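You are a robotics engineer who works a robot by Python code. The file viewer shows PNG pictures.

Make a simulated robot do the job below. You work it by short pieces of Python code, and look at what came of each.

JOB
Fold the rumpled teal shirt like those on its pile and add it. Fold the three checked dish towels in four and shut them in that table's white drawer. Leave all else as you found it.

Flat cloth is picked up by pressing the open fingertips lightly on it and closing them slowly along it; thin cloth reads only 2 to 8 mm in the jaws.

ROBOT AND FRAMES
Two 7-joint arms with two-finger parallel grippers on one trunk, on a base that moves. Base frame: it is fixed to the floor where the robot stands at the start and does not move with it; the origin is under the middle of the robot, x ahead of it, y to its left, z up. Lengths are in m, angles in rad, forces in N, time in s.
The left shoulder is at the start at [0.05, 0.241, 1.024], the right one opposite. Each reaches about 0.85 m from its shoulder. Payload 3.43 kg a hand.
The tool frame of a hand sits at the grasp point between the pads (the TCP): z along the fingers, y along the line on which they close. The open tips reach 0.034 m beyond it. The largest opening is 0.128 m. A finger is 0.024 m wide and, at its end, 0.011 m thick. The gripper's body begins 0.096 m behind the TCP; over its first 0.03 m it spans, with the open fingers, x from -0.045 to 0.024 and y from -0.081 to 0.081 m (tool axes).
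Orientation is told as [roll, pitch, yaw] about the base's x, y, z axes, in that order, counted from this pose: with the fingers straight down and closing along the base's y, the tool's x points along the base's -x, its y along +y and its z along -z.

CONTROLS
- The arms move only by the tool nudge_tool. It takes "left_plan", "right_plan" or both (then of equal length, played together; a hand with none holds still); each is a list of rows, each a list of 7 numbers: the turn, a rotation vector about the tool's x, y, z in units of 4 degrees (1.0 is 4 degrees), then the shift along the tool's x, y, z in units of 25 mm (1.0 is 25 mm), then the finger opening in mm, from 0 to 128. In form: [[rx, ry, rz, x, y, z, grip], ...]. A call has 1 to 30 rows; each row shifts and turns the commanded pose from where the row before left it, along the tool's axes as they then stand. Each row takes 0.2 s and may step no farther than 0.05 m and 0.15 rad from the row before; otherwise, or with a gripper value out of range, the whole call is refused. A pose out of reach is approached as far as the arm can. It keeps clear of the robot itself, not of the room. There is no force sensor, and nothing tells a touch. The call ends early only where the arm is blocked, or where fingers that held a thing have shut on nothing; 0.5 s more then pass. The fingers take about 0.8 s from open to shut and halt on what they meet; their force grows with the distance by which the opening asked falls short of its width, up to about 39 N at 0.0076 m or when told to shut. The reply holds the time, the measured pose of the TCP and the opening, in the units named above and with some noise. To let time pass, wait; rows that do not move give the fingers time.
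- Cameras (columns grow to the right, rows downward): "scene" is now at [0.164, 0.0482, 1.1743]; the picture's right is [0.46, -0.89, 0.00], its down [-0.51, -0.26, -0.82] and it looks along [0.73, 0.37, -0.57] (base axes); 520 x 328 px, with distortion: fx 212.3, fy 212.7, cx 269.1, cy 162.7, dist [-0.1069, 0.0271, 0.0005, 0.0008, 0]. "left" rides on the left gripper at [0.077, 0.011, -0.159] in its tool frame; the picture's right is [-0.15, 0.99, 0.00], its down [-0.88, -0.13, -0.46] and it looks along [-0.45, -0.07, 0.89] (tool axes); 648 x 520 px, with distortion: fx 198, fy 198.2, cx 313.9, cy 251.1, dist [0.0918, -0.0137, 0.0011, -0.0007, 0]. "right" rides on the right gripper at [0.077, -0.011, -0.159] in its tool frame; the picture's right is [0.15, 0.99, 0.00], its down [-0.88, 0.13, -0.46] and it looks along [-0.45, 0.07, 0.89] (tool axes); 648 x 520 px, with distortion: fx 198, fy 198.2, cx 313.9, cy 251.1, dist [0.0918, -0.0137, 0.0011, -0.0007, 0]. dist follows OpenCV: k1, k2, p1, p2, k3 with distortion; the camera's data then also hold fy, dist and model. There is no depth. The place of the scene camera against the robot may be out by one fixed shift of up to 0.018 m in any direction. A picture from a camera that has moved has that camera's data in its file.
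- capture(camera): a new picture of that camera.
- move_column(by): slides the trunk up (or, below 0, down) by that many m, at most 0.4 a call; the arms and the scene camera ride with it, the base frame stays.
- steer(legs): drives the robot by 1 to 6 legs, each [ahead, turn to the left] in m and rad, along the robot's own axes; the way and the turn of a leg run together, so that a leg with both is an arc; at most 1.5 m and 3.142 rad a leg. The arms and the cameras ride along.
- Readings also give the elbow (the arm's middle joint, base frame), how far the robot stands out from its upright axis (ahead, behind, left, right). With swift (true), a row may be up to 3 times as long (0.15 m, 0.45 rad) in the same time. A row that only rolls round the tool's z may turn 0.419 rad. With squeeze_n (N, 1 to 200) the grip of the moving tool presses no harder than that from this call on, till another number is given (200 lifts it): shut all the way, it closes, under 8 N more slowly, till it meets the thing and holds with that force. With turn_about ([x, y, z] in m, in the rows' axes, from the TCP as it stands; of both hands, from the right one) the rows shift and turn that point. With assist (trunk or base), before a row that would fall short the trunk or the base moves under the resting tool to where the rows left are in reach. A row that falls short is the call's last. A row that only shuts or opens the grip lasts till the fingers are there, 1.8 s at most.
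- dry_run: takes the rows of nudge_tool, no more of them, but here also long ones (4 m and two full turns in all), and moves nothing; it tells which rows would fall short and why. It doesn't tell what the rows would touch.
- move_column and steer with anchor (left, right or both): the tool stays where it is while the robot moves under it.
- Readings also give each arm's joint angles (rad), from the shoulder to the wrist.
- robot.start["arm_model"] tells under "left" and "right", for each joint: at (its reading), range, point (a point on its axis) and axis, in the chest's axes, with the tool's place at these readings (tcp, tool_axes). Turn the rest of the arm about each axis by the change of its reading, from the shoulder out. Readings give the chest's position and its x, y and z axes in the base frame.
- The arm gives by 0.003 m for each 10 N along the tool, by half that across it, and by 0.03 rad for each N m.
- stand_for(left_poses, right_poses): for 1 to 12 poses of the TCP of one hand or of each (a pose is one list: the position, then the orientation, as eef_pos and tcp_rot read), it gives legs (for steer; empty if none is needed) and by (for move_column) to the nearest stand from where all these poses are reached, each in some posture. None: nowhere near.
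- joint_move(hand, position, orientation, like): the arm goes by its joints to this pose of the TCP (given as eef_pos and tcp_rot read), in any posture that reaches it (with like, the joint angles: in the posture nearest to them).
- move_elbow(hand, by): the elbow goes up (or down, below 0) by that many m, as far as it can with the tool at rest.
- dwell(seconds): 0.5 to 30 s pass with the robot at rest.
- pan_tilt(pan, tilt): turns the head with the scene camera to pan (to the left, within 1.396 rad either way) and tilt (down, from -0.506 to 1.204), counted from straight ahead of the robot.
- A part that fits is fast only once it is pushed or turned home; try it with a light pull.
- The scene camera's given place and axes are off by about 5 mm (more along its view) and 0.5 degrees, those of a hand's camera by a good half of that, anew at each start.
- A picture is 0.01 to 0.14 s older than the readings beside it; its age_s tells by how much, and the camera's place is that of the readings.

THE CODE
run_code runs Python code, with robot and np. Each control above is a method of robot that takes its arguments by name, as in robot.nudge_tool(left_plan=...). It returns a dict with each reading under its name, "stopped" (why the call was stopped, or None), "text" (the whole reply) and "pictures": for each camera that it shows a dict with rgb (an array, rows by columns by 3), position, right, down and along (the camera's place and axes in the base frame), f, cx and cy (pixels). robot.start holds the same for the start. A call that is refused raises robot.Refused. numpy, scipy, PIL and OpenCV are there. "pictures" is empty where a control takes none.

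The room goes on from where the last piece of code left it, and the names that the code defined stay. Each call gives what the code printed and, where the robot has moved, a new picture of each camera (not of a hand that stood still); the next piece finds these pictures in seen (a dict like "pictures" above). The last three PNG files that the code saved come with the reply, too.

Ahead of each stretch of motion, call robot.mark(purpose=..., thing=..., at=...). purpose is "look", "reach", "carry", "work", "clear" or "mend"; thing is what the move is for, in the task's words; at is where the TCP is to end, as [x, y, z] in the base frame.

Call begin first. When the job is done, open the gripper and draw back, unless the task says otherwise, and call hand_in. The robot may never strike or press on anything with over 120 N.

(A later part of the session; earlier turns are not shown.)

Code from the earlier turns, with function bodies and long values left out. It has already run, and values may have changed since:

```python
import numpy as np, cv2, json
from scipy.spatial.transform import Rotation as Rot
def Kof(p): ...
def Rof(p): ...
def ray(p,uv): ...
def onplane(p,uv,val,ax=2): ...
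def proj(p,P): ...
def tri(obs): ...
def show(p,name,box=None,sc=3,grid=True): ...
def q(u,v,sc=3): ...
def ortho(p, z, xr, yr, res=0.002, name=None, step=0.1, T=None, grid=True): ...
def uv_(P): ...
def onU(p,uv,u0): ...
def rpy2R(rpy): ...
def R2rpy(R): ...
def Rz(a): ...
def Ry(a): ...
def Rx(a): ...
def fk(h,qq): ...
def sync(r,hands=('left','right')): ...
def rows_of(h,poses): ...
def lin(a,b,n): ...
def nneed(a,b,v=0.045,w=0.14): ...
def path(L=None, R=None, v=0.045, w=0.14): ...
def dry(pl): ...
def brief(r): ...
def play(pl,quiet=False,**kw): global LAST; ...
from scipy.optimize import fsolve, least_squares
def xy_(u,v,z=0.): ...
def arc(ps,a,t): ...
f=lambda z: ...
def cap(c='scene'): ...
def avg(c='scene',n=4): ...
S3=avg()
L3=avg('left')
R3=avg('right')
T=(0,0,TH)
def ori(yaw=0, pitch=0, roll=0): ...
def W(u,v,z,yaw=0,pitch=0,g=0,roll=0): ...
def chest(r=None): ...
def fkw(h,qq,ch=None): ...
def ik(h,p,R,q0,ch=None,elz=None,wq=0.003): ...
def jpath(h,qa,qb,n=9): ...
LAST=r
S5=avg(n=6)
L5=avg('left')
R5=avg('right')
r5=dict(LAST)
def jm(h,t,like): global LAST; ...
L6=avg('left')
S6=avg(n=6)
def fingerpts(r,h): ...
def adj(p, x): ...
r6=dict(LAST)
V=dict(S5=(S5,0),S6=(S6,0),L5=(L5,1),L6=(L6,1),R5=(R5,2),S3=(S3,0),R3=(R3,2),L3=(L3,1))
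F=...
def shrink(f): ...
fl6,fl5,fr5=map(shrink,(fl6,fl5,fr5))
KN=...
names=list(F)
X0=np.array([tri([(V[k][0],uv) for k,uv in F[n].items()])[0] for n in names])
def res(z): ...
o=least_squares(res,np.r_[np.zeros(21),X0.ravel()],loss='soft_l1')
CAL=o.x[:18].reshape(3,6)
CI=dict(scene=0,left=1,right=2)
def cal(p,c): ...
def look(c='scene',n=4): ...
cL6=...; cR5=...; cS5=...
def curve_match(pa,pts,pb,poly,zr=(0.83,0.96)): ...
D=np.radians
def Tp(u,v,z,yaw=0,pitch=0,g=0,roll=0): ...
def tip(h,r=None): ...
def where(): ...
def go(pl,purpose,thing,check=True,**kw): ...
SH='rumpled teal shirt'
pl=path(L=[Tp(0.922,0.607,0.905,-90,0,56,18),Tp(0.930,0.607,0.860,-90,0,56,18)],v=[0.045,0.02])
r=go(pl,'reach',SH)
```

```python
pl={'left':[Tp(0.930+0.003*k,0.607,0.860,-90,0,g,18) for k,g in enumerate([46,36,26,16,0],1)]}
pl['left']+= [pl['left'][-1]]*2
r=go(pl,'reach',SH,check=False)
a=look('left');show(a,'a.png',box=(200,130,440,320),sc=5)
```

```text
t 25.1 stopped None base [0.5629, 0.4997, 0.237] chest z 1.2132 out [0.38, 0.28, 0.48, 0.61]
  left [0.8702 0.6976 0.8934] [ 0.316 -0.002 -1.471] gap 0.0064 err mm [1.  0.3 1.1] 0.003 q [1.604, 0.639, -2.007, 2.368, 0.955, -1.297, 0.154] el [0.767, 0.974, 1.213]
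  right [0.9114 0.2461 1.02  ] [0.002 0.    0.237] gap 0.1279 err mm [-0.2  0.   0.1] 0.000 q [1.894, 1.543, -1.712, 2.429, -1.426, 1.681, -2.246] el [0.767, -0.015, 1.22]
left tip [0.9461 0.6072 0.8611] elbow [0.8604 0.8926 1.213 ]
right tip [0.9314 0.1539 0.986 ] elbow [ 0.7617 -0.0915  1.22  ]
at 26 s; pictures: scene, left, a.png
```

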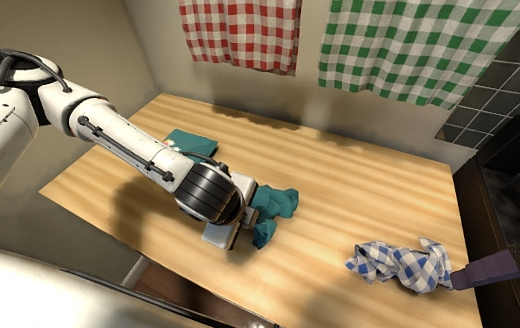

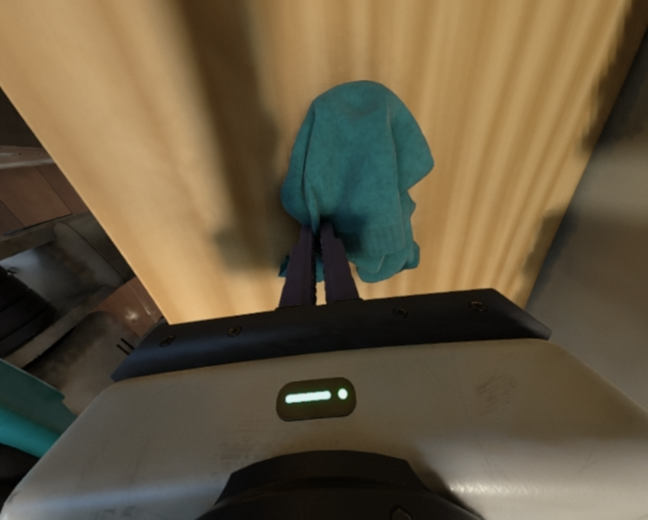

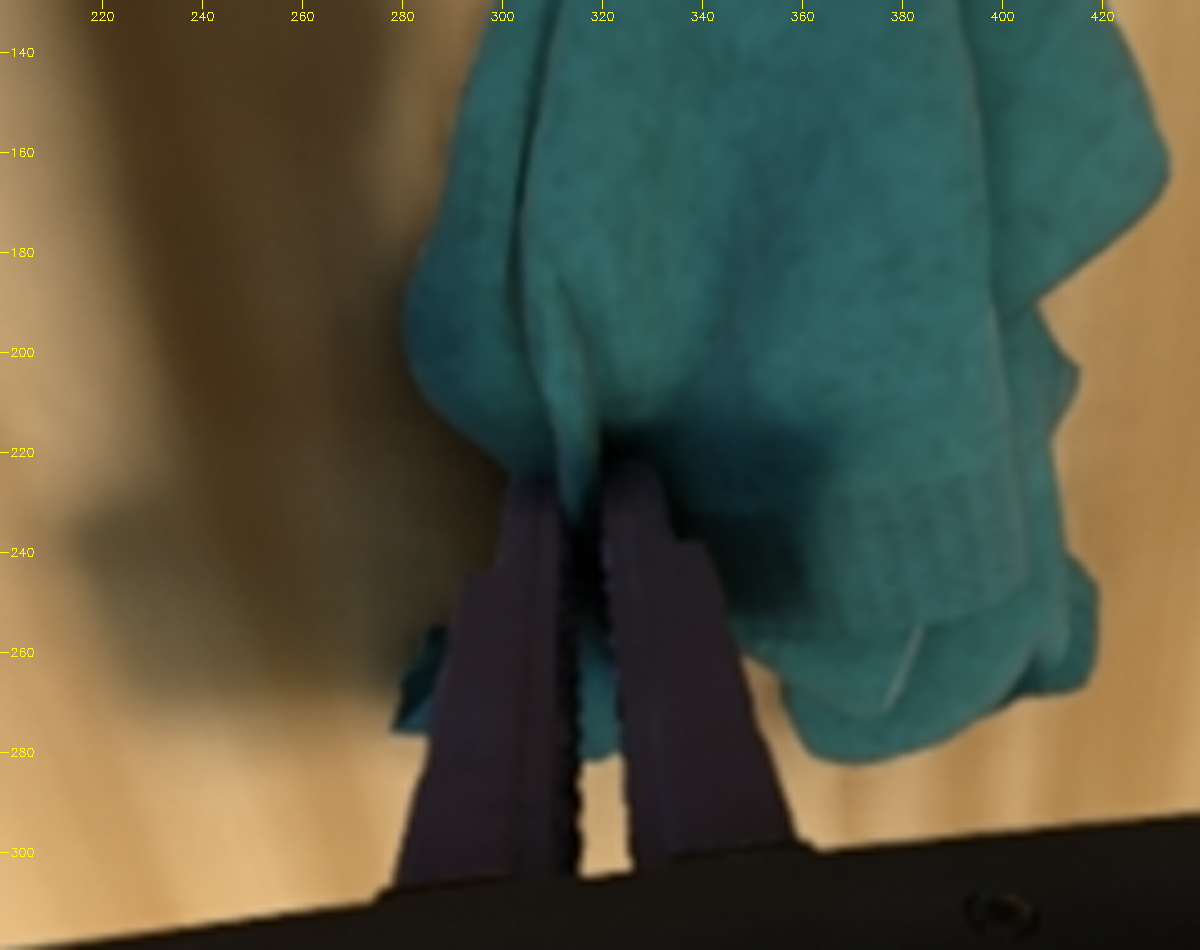

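```python
pl=path(L=[Tp(0.96,0.61,0.96,-90,10,0,10),Tp(1.0,0.62,1.21,-80,55,0,0)],v=0.04)
r=go(pl,'work',SH)
if r:
    a=look('left');show(a,'a.png',sc=2)
    b=look();show(b,'b.png',sc=3)
```

```text
DRY 10 every row is in reach
t 28.8 stopped None base [0.5629, 0.4997, 0.237] chest z 1.2139 out [0.47, 0.28, 0.58, 0.61]
  left [0.9259 0.7437 1.229 ] [ 0.005 -0.958 -1.302] gap 0.0061 err mm [ 0.3  0.2 -0.5] 0.004 q [1.862, 1.166, -1.433, 1.859, 2.475, -1.22, -0.794] el [0.619, 1.048, 1.257]
  right [0.9116 0.2461 1.02  ] [0.002 0.    0.237] gap 0.1279 err mm [0.  0.  0.1] 0.000 q [1.894, 1.543, -1.714, 2.431, -1.428, 1.679, -2.248] el [0.767, -0.016, 1.22]
left tip [1.0004 0.6202 1.2094] elbow [0.7205 0.981  1.257 ]
right tip [0.9316 0.1539 0.986 ] elbow [ 0.7616 -0.0925  1.22  ]
at 31 s; pictures: scene, left, a.png, b.png
```

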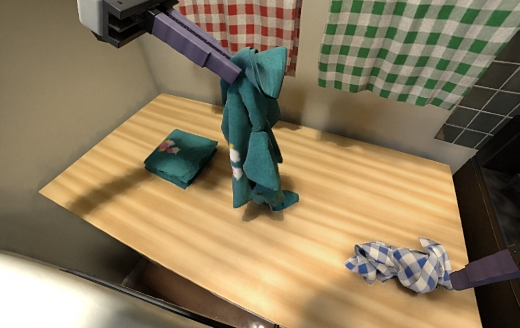

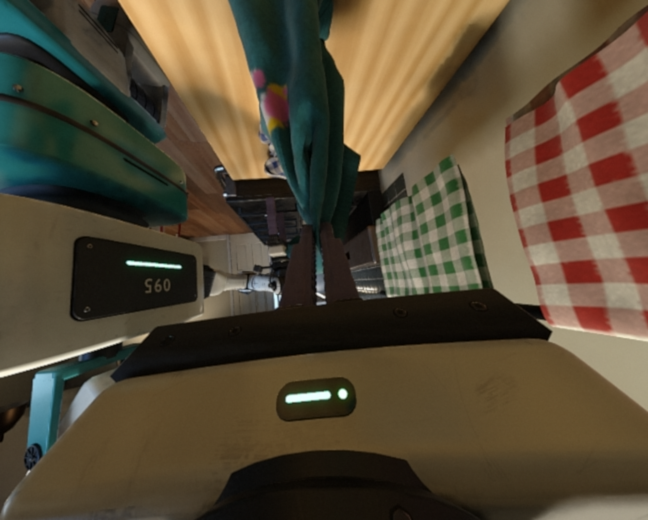

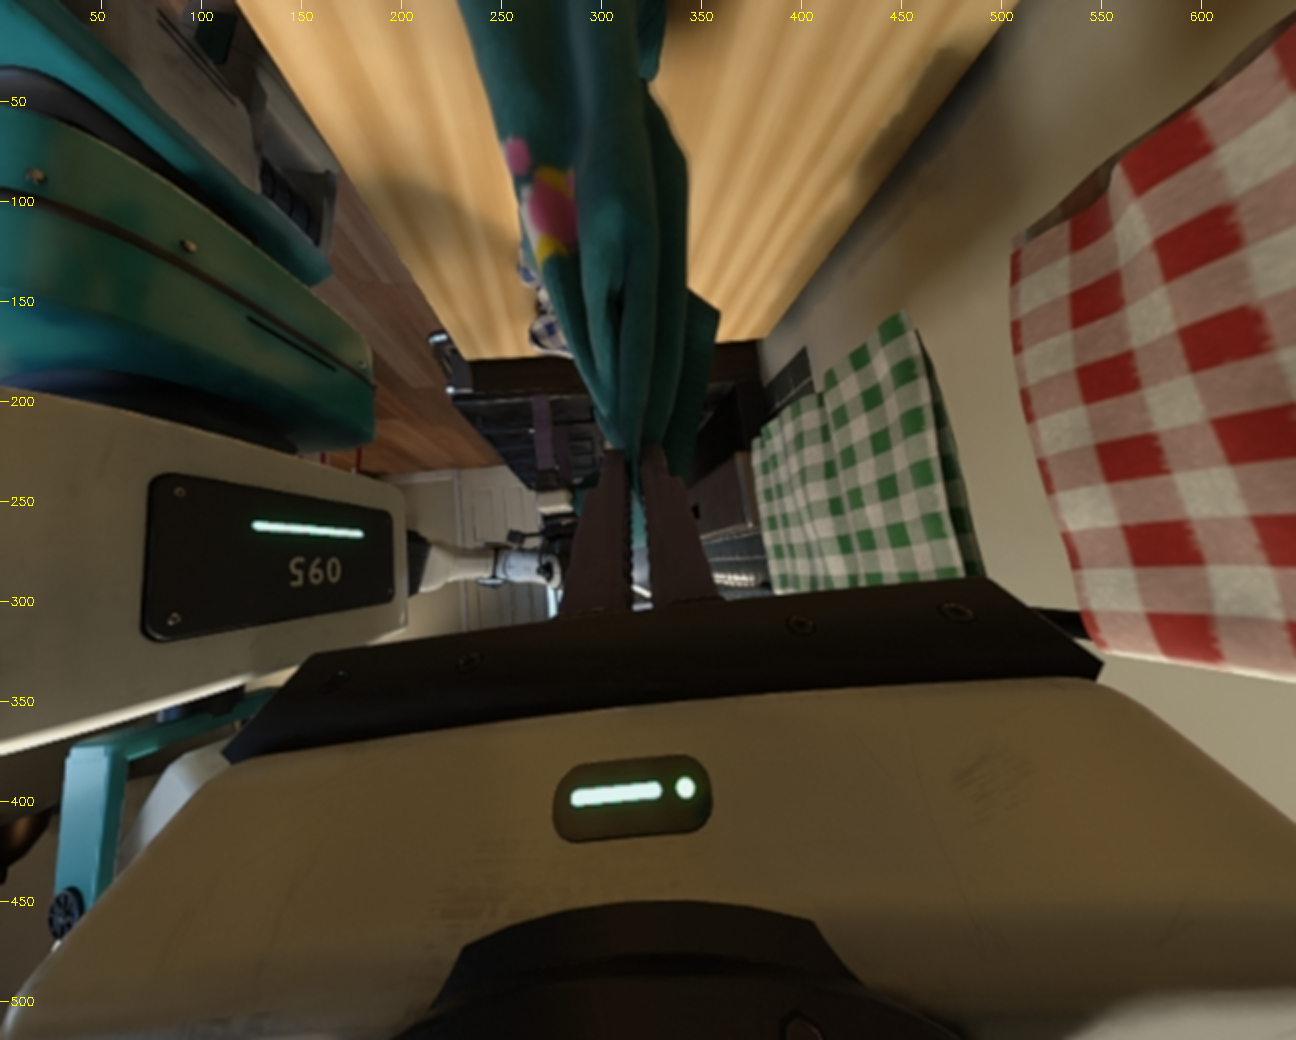

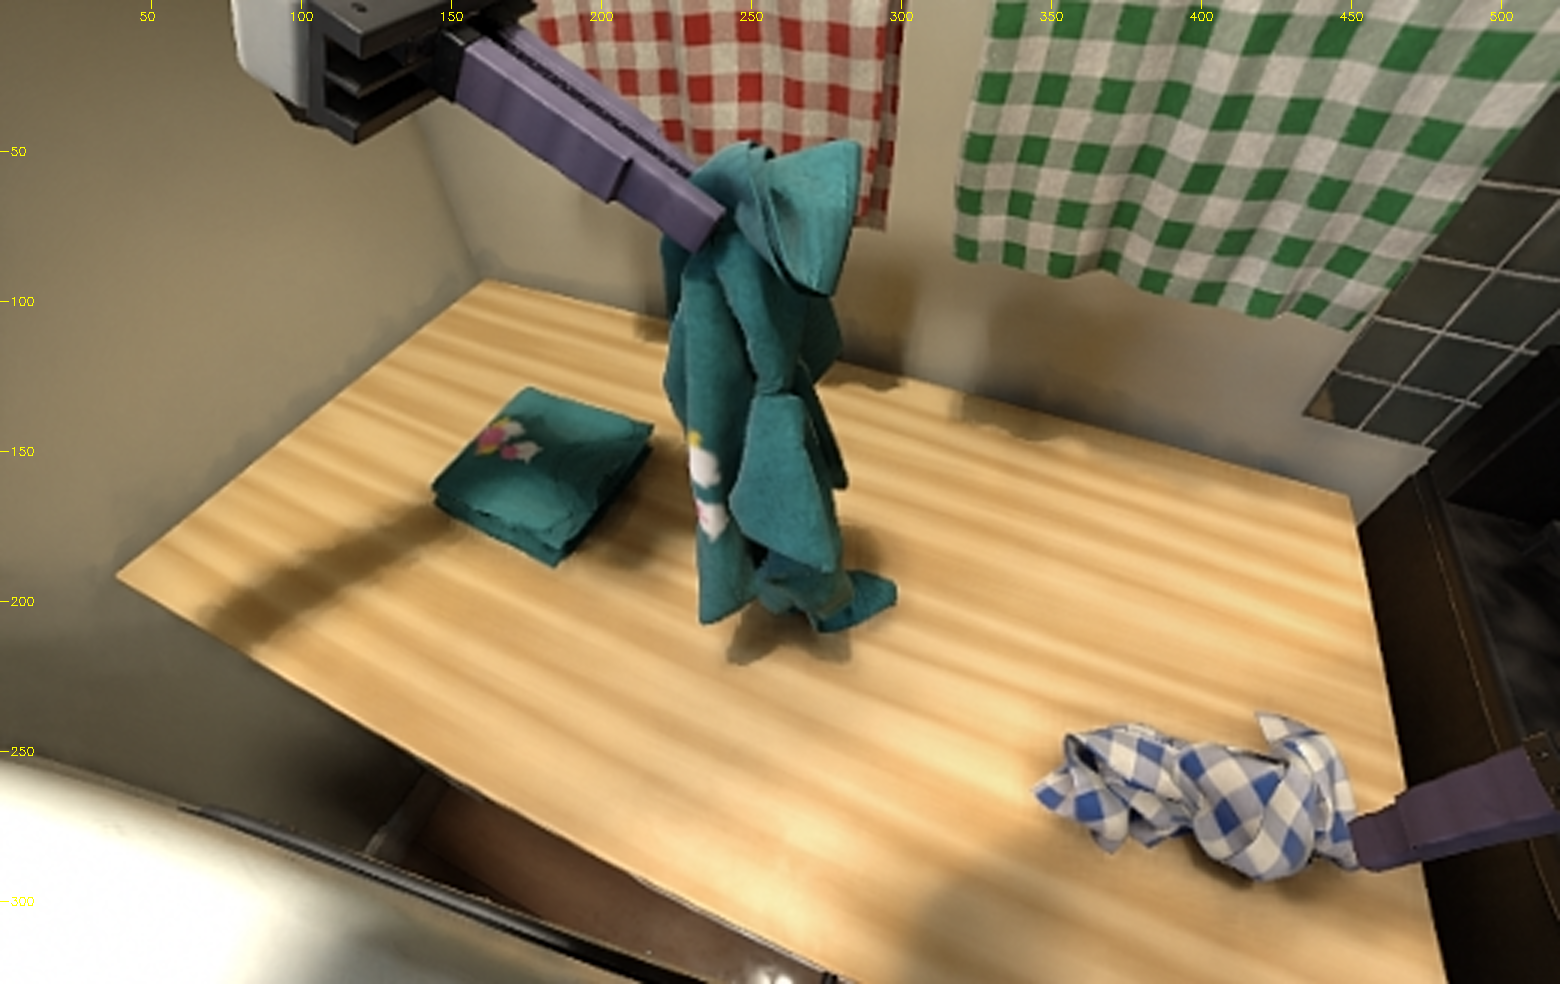

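```python
S7=look(n=8);L7=a;R7=look('right')
def gam(p,g=0.6):
    p2=dict(p);p2['rgb']=(255*(p['rgb']/255.)**g).astype(np.uint8);return p2
show(gam(S7,0.8),'a.png',box=(205,35,315,145),sc=10)
show(gam(L7),'b.png',box=(230,20,400,290),sc=4)
show(gam(R7),'c.png',box=(420,150,648,400),sc=4)
```

```text
at 31 s; pictures: a.png, b.png, c.png
```

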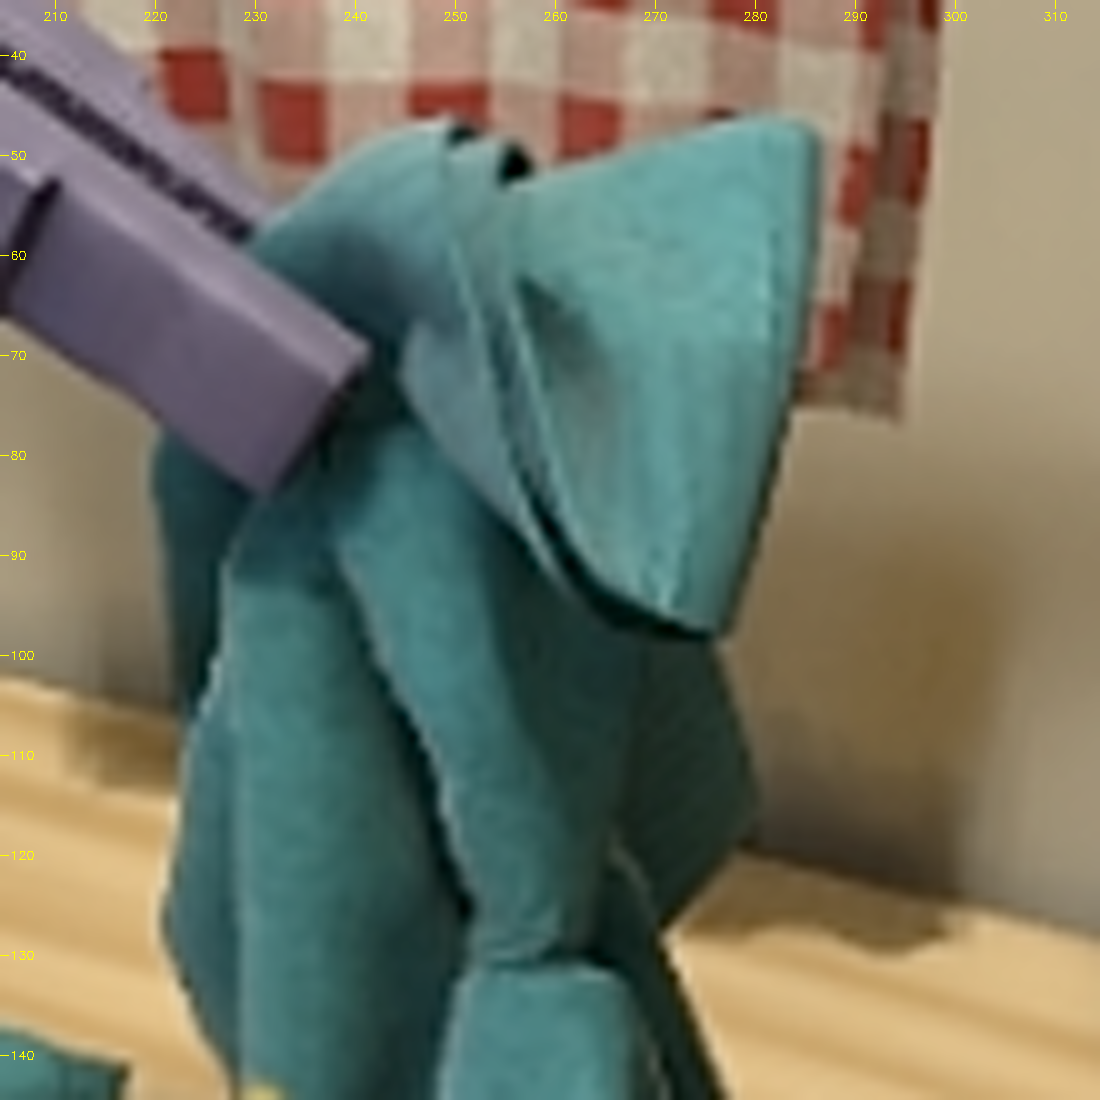

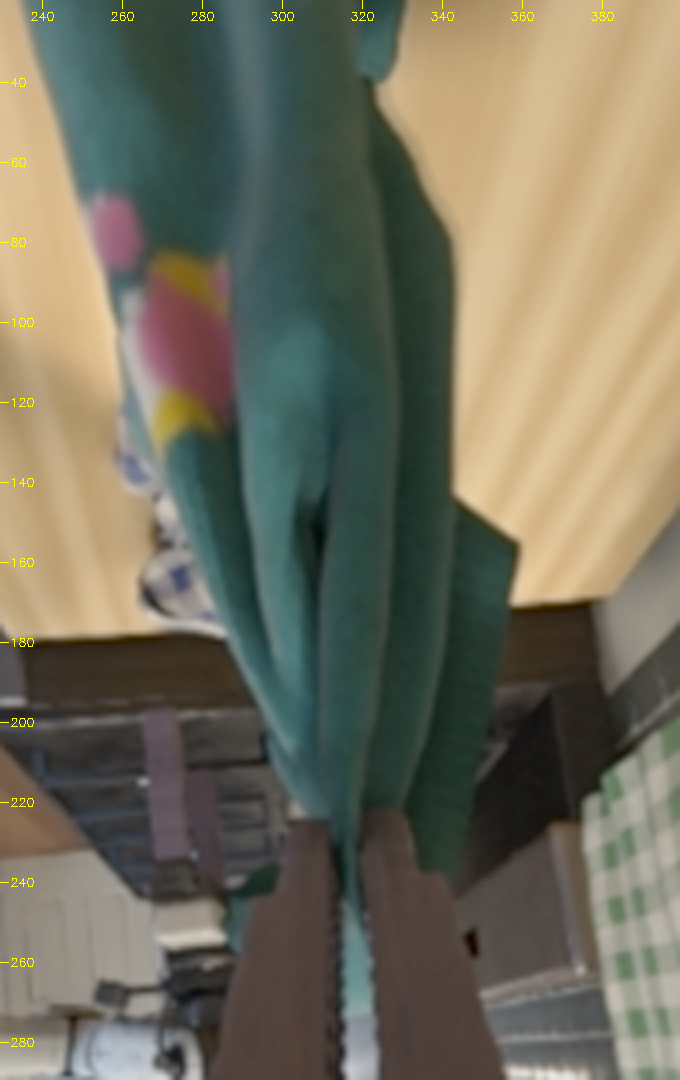

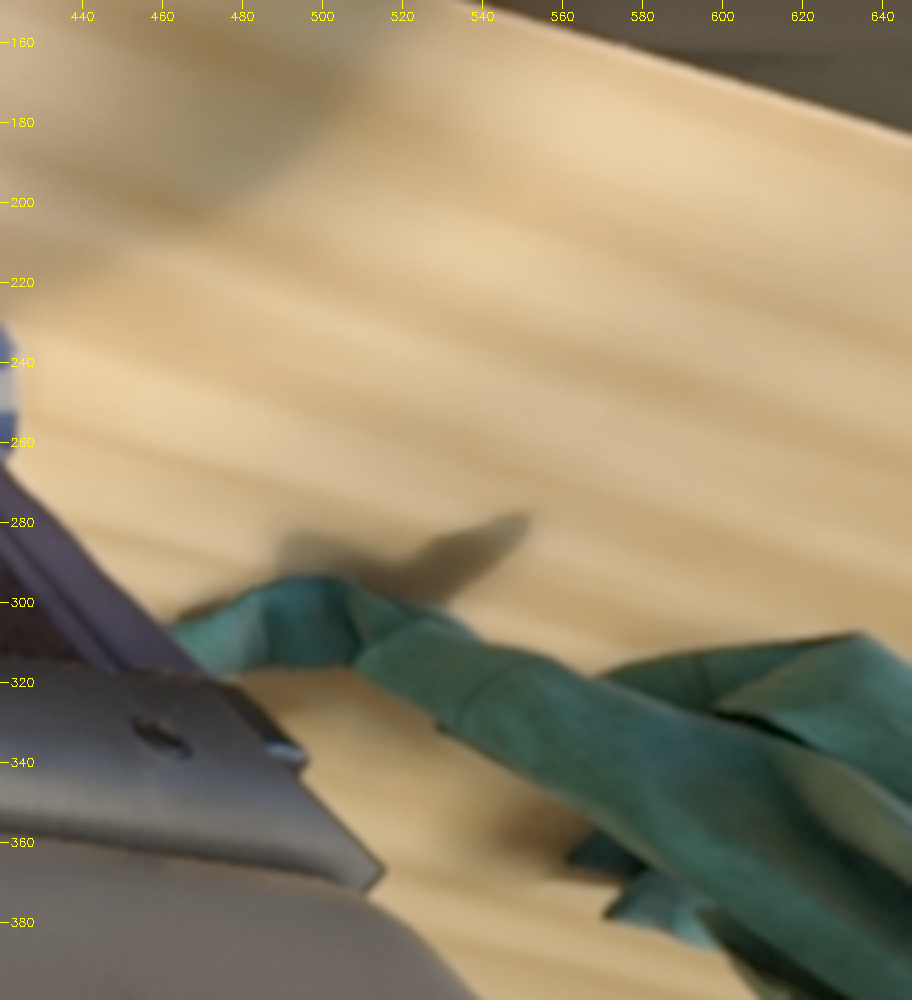

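```python
for n,ob in dict(c1=[(S7,(280,117)),(L7,(358.5,155.5))],c2=[(S7,(271,128)),(L7,(343,143))],fold=[(S7,(276,98)),(L7,(287,244))],prt=[(S7,(231,145.5)),(L7,(272,126))],arm=[(S7,(222,128)),(L7,(328,120))]).items():
    X,e=tri(ob);print(n,uv_(X),e)
for t in (Tp(1.02,0.47,1.14,90,60,70),Tp(1.02,0.47,1.14,90,80,70),Tp(1.02,0.47,1.14,-90,-60,70),Tp(1.02,0.47,1.14,60,70,70)):
    dry(path(R=[t]))
    print(ik('right',t[0],t[1],LAST['right_joint angles']))
```

```text
c1 [[1.0717 0.5798 1.0974]] [array([ 1. , -2.1]), array([-2.3, -2.6])]
c2 [[1.0498 0.5891 1.0848]] [array([ 1.3, -2.3]), array([-2.9, -2.9])]
fold [[0.9673 0.5516 1.2026]] [array([ 0. , -0.1]), array([-0.1, -0.1])]
prt [[0.9672 0.6297 1.095 ]] [array([ 0.6, -0.7]), array([-1.4, -1. ])]
arm [[1.0073 0.6605 1.1071]] [array([ 4.5, -7.1]), array([-13.9, -12.2])]
DRY 13 right hand would fall short: row 10, 11, 12, 13 (row 10: joint 7 at its end (1 is at the shoulder); short by 0.007 m and 0.035 rad; another posture of the arm reaches the last pose; with assist the robot looks for a place from which the rows are in reach)
(array([ 1.2783,  0.9464, -0.9401,  2.3311, -1.5689,  0.9729, -2.982 ]), np.float64(0.06509826702759743))
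DRY 14 right hand would fall short: row 9, 11, 12, 13, 14 (row 9: joint 4, 7 at its end (1 is at the shoulder); short by 0.022 m and 0.14 rad; another posture of the arm reaches the last pose; with assist the robot looks for a place from which the rows are in reach)
(array([ 2.2022,  1.0517, -2.4187,  2.1361, -2.6839, -0.5263, -2.0588]), np.float64(0.0002172844588171911))
DRY 14 every row is in reach
(array([ 1.897 ,  1.0838, -1.7368,  2.1136, -0.7885,  0.678 , -0.6965]), np.float64(0.00011898022575159047))
DRY 11 right hand would fall short: row 2, 3, 4, 5, 6, 7 (row 2: joint 4 at its end (1 is at the shoulder); short by 0.007 m and 0.035 rad; the last pose is in reach with the trunk moved by -0.1 m; with assist the robot looks for a place from which the rows are in reach)
(array([ 1.5967,  1.1748, -1.4844,  2.4933, -2.151 ,  0.554 , -2.3918]), np.float64(0.02073134380699314))
at 31 s; pictures: scene
```

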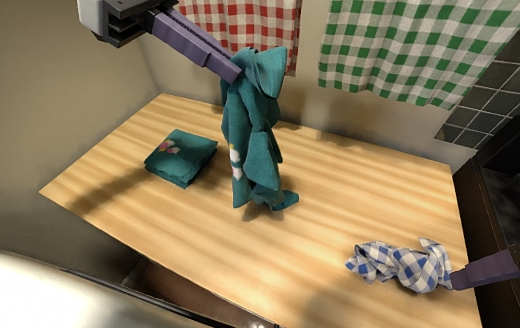

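```python
pl=path(R=[Tp(1.06,0.47,1.12,-90,-65,70)])
r=go(pl,'reach',SH)
if r:
    R8=look('right');show(gam(R8),'a.png',box=(170,60,470,320),sc=4)
    S8=look();show(gam(S8,0.8),'b.png',box=(190,20,400,230),sc=5)
```

```text
DRY 15 every row is in reach
t 34.2 stopped None base [0.5629, 0.4997, 0.237] chest z 1.2141 out [0.5, 0.28, 0.58, 0.57]
  left [0.9258 0.7436 1.229 ] [ 0.007 -0.958 -1.304] gap 0.0061 err mm [ 0.2  0.1 -0.5] 0.005 q [1.862, 1.166, -1.433, 1.859, 2.473, -1.22, -0.794] el [0.619, 1.048, 1.257]
  right [1.0104 0.5432 1.1353] [-0.012  1.133 -1.482] gap 0.0699 err mm [-0.5  0.4  0.9] 0.005 q [1.745, 1.058, -1.712, 1.976, -0.648, 0.653, -0.96] el [0.891, 0.065, 1.241]
left tip [1.0003 0.6201 1.2094] elbow [0.7205 0.981  1.257 ]
right tip [1.0595 0.4704 1.1209] elbow [ 0.893  -0.0243  1.241 ]
at 35 s; pictures: scene, right, a.png, b.png
```

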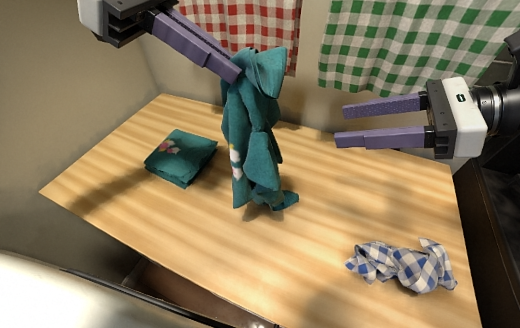

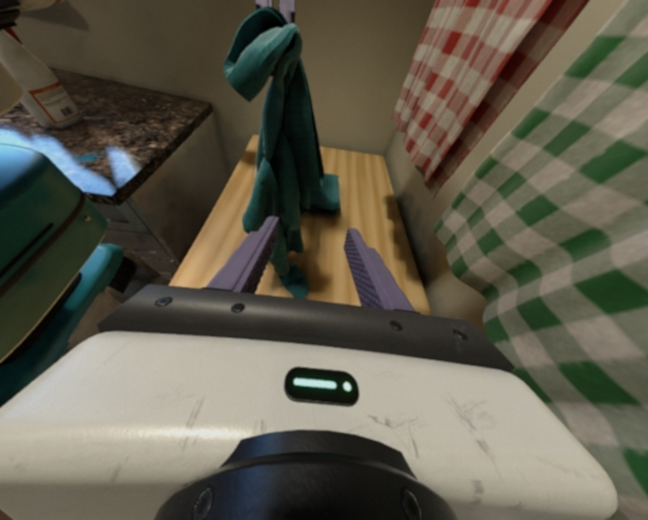

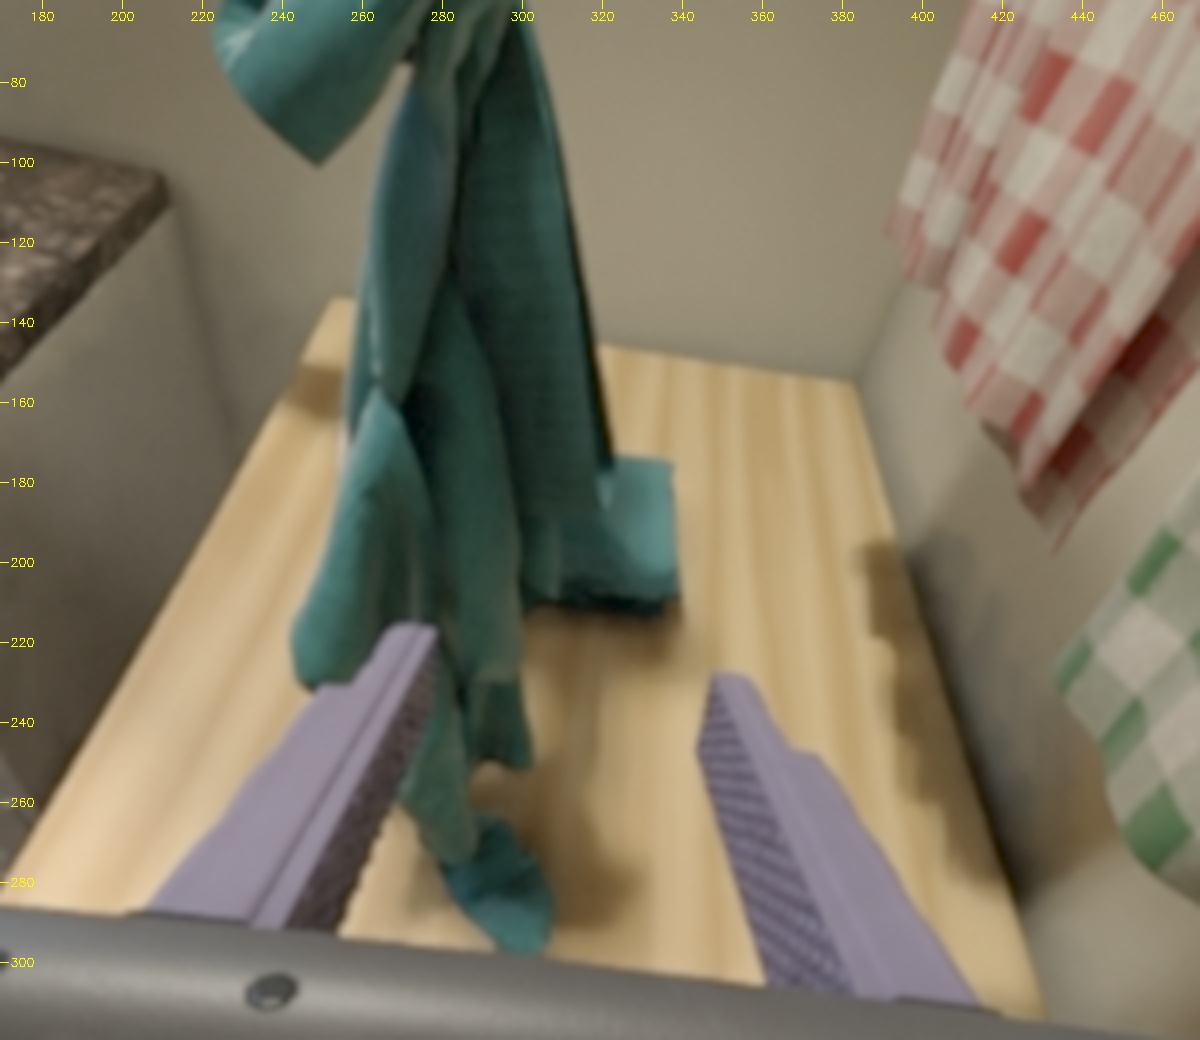

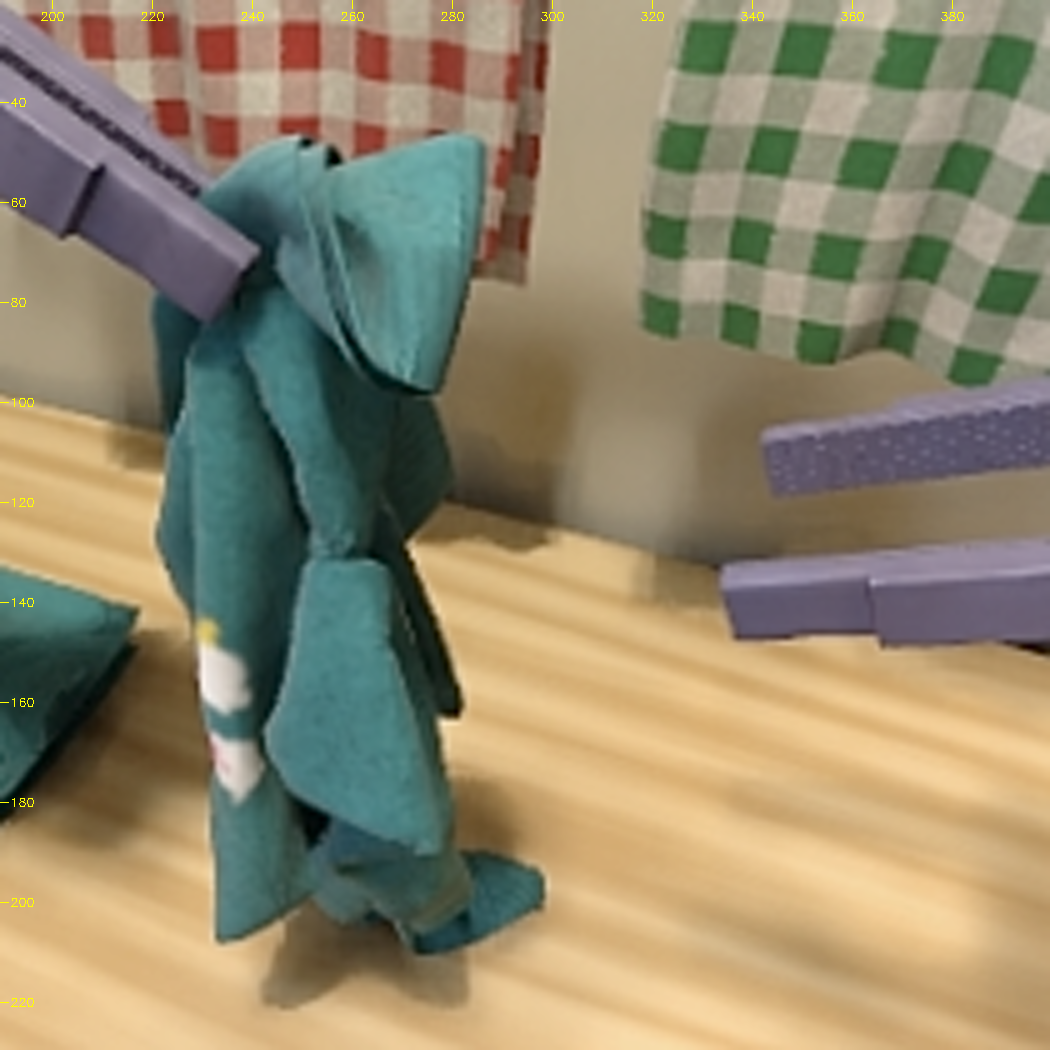

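```python
R8=look('right',8);L8=look('left',6)
show(gam(R8,0.55),'a.png',box=(205,0,365,260),sc=5)
for n,ob in dict(c1=[(S8,(280,117)),(L8,(358.5,155.5)),(R8,(322,176))],c1b=[(L8,(358.5,155.5)),(R8,(322,176))],c2=[(S8,(271,128)),(L8,(343,143)),(R8,(300,190))],cuff=[(S8,(281,163)),(R8,(302,252))],fold=[(S8,(276,98)),(R8,(249,101))],knot=[(S8,(256,131)),(R8,(263,158))]).items():
    X,e=tri(ob);print(n,uv_(X),e)
print('hem edge');curve_match(R8,[(303,70),(309,100),(315,135),(320,165)],L8,[(340,250),(347,220),(353,185),(358.5,155.5)],zr=(1.0,1.24))
print('band line');curve_match(R8,[(286,100),(285,120),(292,150),(299,185)],S8,[(268,98),(267,110),(266,120),(271,128)],zr=(1.0,1.24))
```

```text
c1 [[1.0682 0.5848 1.1052]] [array([-2., -5.]), array([-2.9,  0.8]), array([-1.3,  6.2])]
c1b [[1.0688 0.5931 1.1099]] [array([0.2, 0. ]), array([-0.2,  0. ])]
c2 [[1.0451 0.5886 1.0862]] [array([ 0.6, -1.3]), array([-6.4, -1.4]), array([ 3.9, -0.4])]
cuff [[1.0577 0.5667 0.9684]] [array([1.4, 2.5]), array([ 1.9, -2.8])]
fold [[0.9851 0.5587 1.1922]] [array([-0.2, -1.1]), array([-0.6,  1.7])]
knot [[0.986  0.5916 1.1226]] [array([-0. , -0.1]), array([-0.1,  0.1])]
hem edge
(303, 70) [1.0334 0.5828 1.2175] 0.1
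(309, 100) [1.0411 0.5882 1.195 ] 0.1
(315, 135) [1.0518 0.5879 1.1635] 0.0
(320, 165) [1.0634 0.5887 1.128 ] 0.0
band line
(286, 100) [1.017  0.5872 1.1915] 16.1
(285, 120) [1.0164 0.5842 1.1745] 4.9
(292, 150) [1.0249 0.5884 1.1415] 0.1
(299, 185) [1.0372 0.5882 1.093 ] 0.1
at 35 s; pictures: a.png
```

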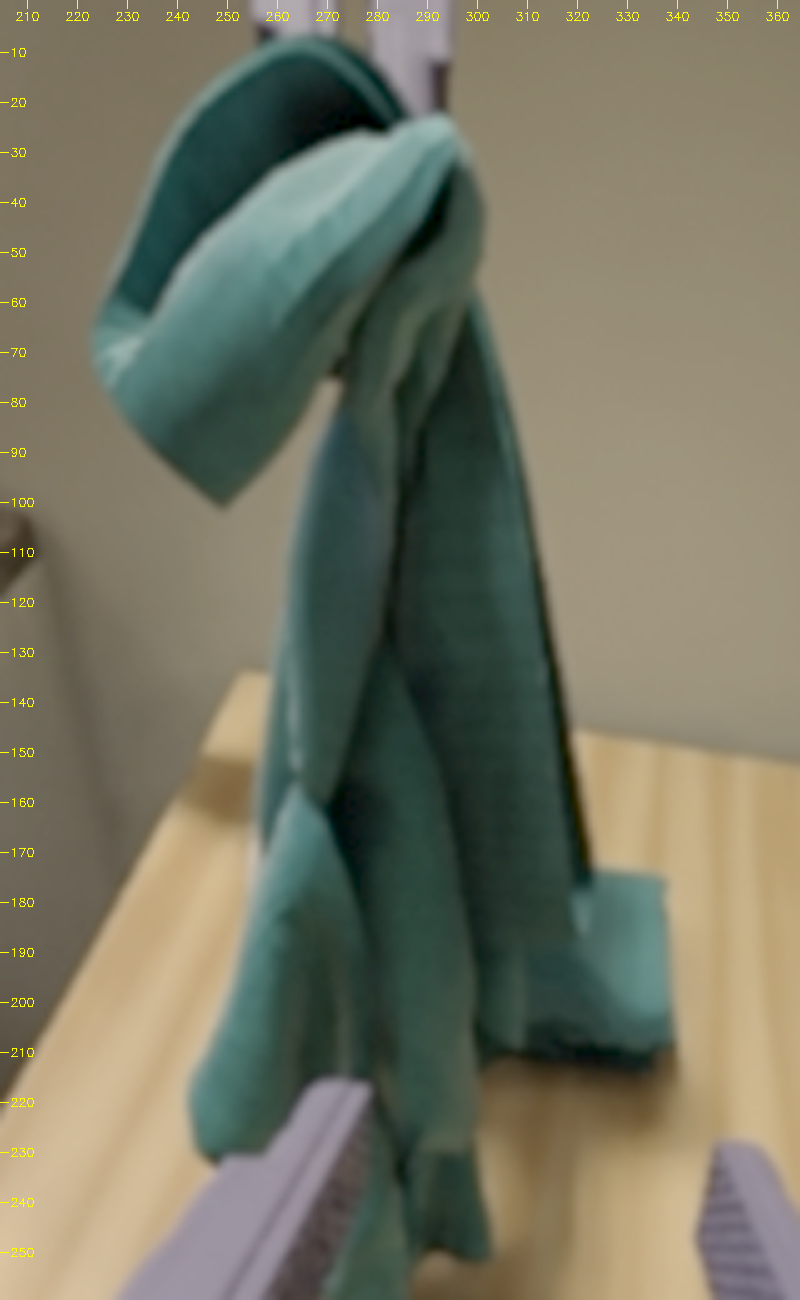

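```python
pl=path(L=[Tp(0.93,0.63,1.21,-115,55,0)],R=[Tp(1.01,0.495,1.125,-55,-65,60)],v=0.03,w=0.1)
r=go(pl,'reach',SH)
if r:
    R9=look('right',6);show(gam(R9,0.55),'a.png',box=(205,0,405,290),sc=4)
    L9=look('left',6);show(gam(L9,0.55),'b.png',box=(220,20,420,290),sc=4)
    S9=look();show(gam(S9,0.8),'c.png',box=(150,30,400,260),sc=5)
```

```text
DRY 7 every row is in reach
t 36.6 stopped None base [0.5629, 0.4997, 0.237] chest z 1.2157 out [0.57, 0.28, 0.56, 0.49]
  left [0.8715 0.7464 1.2294] [ 0.003 -0.956 -1.911] gap 0.0061 err mm [-0.2  0.4 -0.1] 0.005 q [1.756, 0.984, -1.349, 1.63, 2.663, -1.695, -1.21] el [0.675, 1.031, 1.255]
  right [0.9757 0.5705 1.1393] [ 0.003  1.134 -0.852] gap 0.06 err mm [ 0.1  0.5 -0.1] 0.005 q [1.62, 0.703, -1.567, 1.529, -0.435, 1.272, -1.388] el [0.953, 0.157, 1.228]
left tip [0.9299 0.6305 1.2098] elbow [0.7746 0.9585 1.255 ]
right tip [1.01   0.4954 1.1249] elbow [0.9639 0.0611 1.228 ]
at 40 s; pictures: scene, right, left, a.png, b.png, c.png
```

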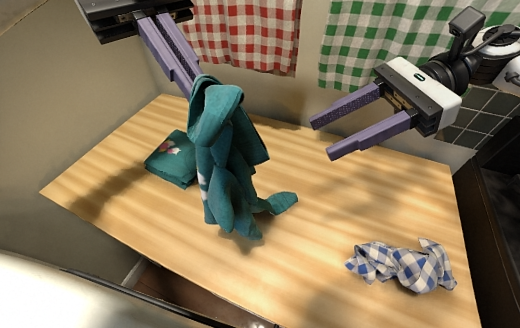

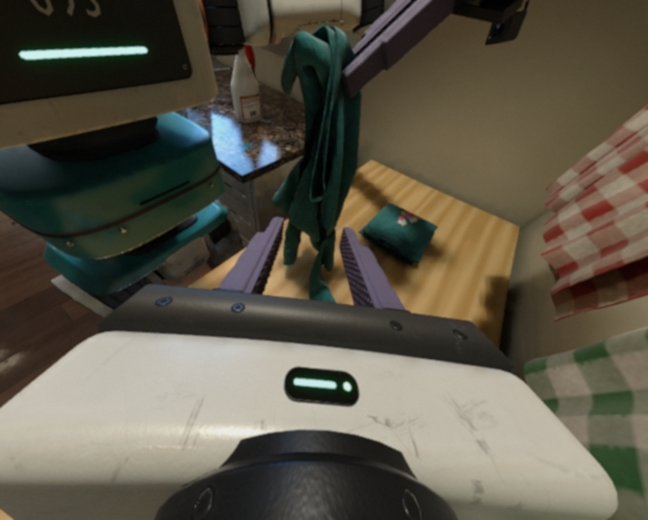

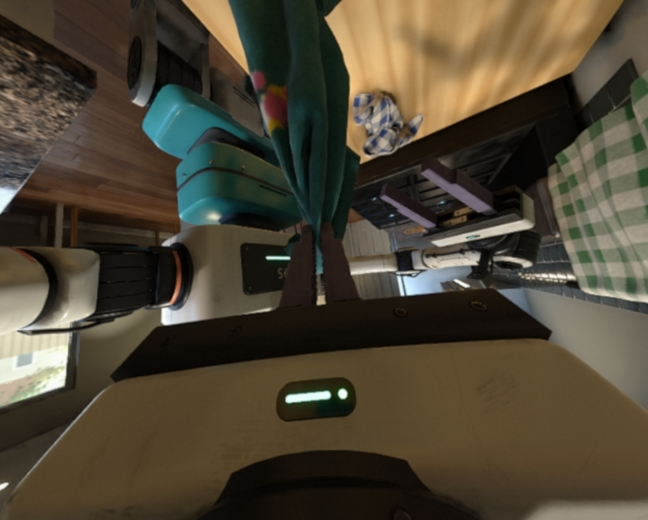

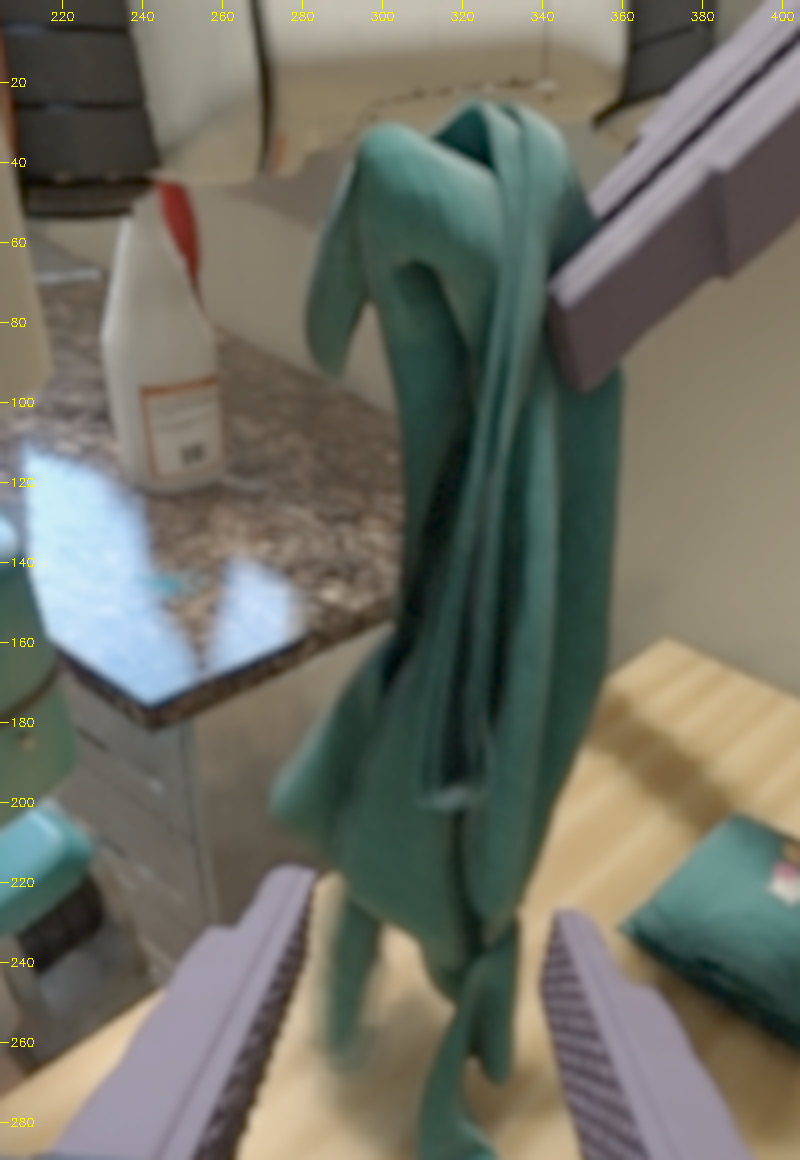

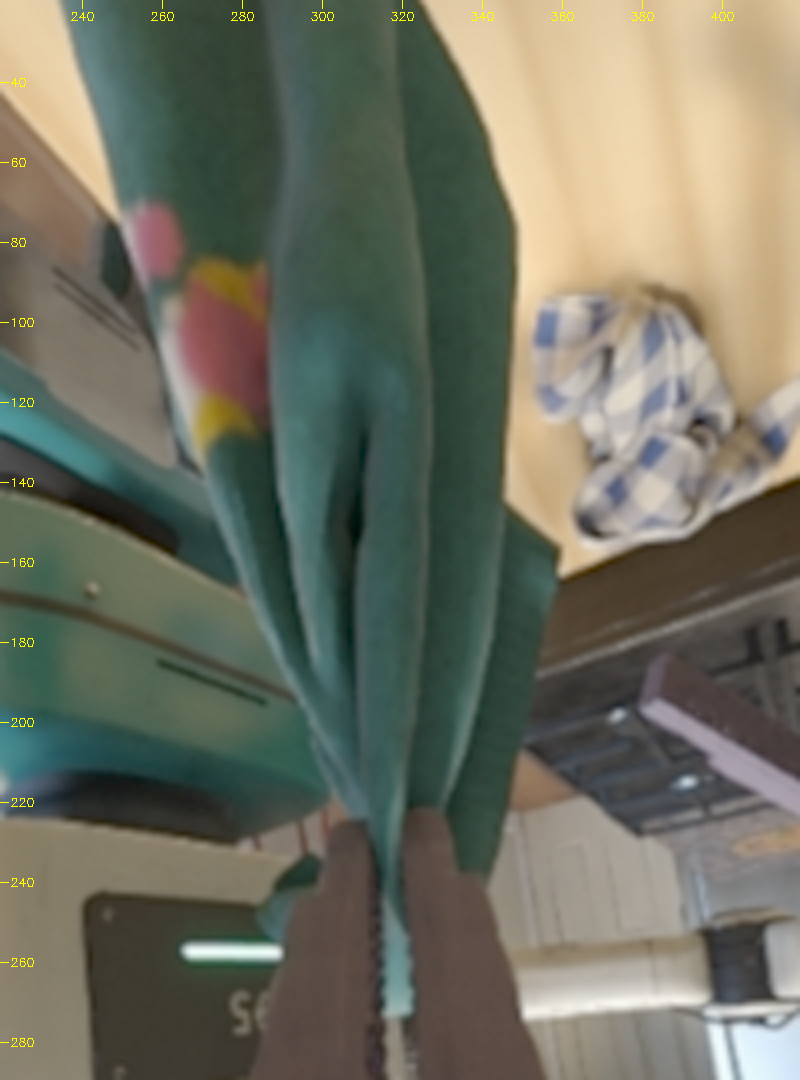

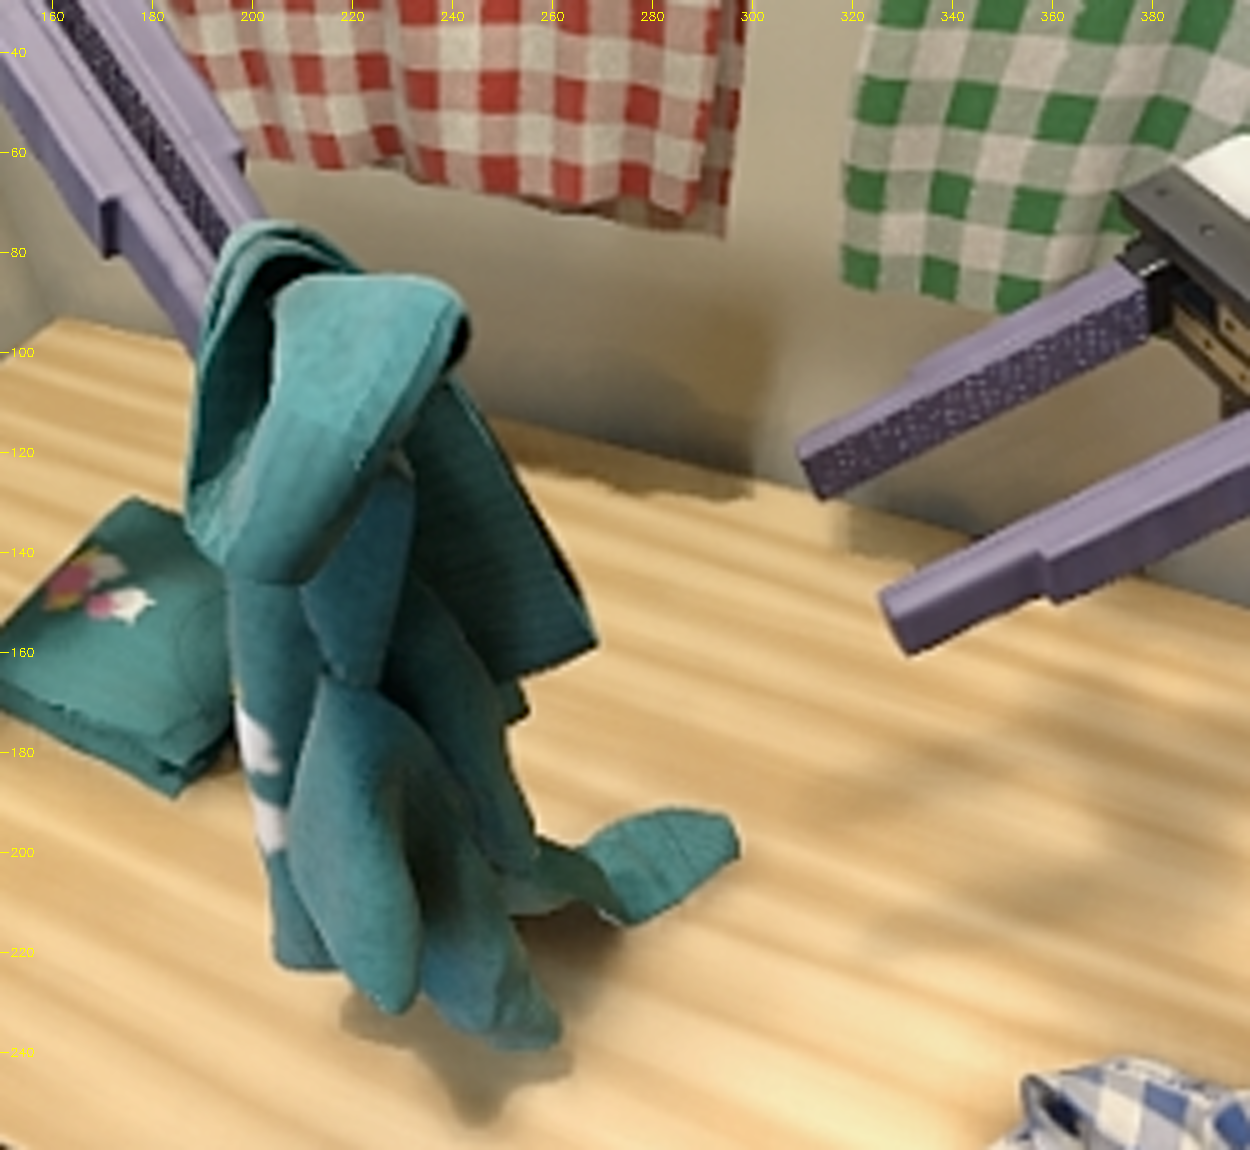

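```python
R9=look('right',3);S9=look(n=3);L9=look('left',3)
show(gam(R9,0.55),'a.png',box=(260,140,380,260),sc=6)
show(gam(S9,0.8),'b.png',box=(210,90,330,210),sc=6)
for n,ob in dict(c1=[(S9,(269,158.5)),(L9,(359,157)),(R9,(317,199))],c2=[(S9,(249,166)),(L9,(346,146))],other=[(S9,(241,90)),(R9,(300,33))]).items():
    X,e=tri(ob);print(n,uv_(X),e)
print('hem edge');curve_match(S9,[(245,112),(254,128),(262,143)],R9,[(330,80),(325,120),(321,155),(317,199)],zr=(1.0,1.24))
```

```text
c1 [[0.9659 0.5607 1.1033]] [array([ 0.3, -4.6]), array([-3. , -1.5]), array([-3.2,  1.8])]
c2 [[0.9509 0.5813 1.0919]] [array([ 4.8, -4.3]), array([-8. , -1.9])]
other [[0.9178 0.5699 1.2409]] [array([-0.7, -2.4]), array([-1.6,  3.4])]
hem edge
(245, 112) [0.9478 0.5853 1.188 ] 0.3
(254, 128) [0.9541 0.5778 1.1595] 0.3
(262, 143) [0.9618 0.5705 1.127 ] 0.1
at 40 s; pictures: a.png, b.png
```

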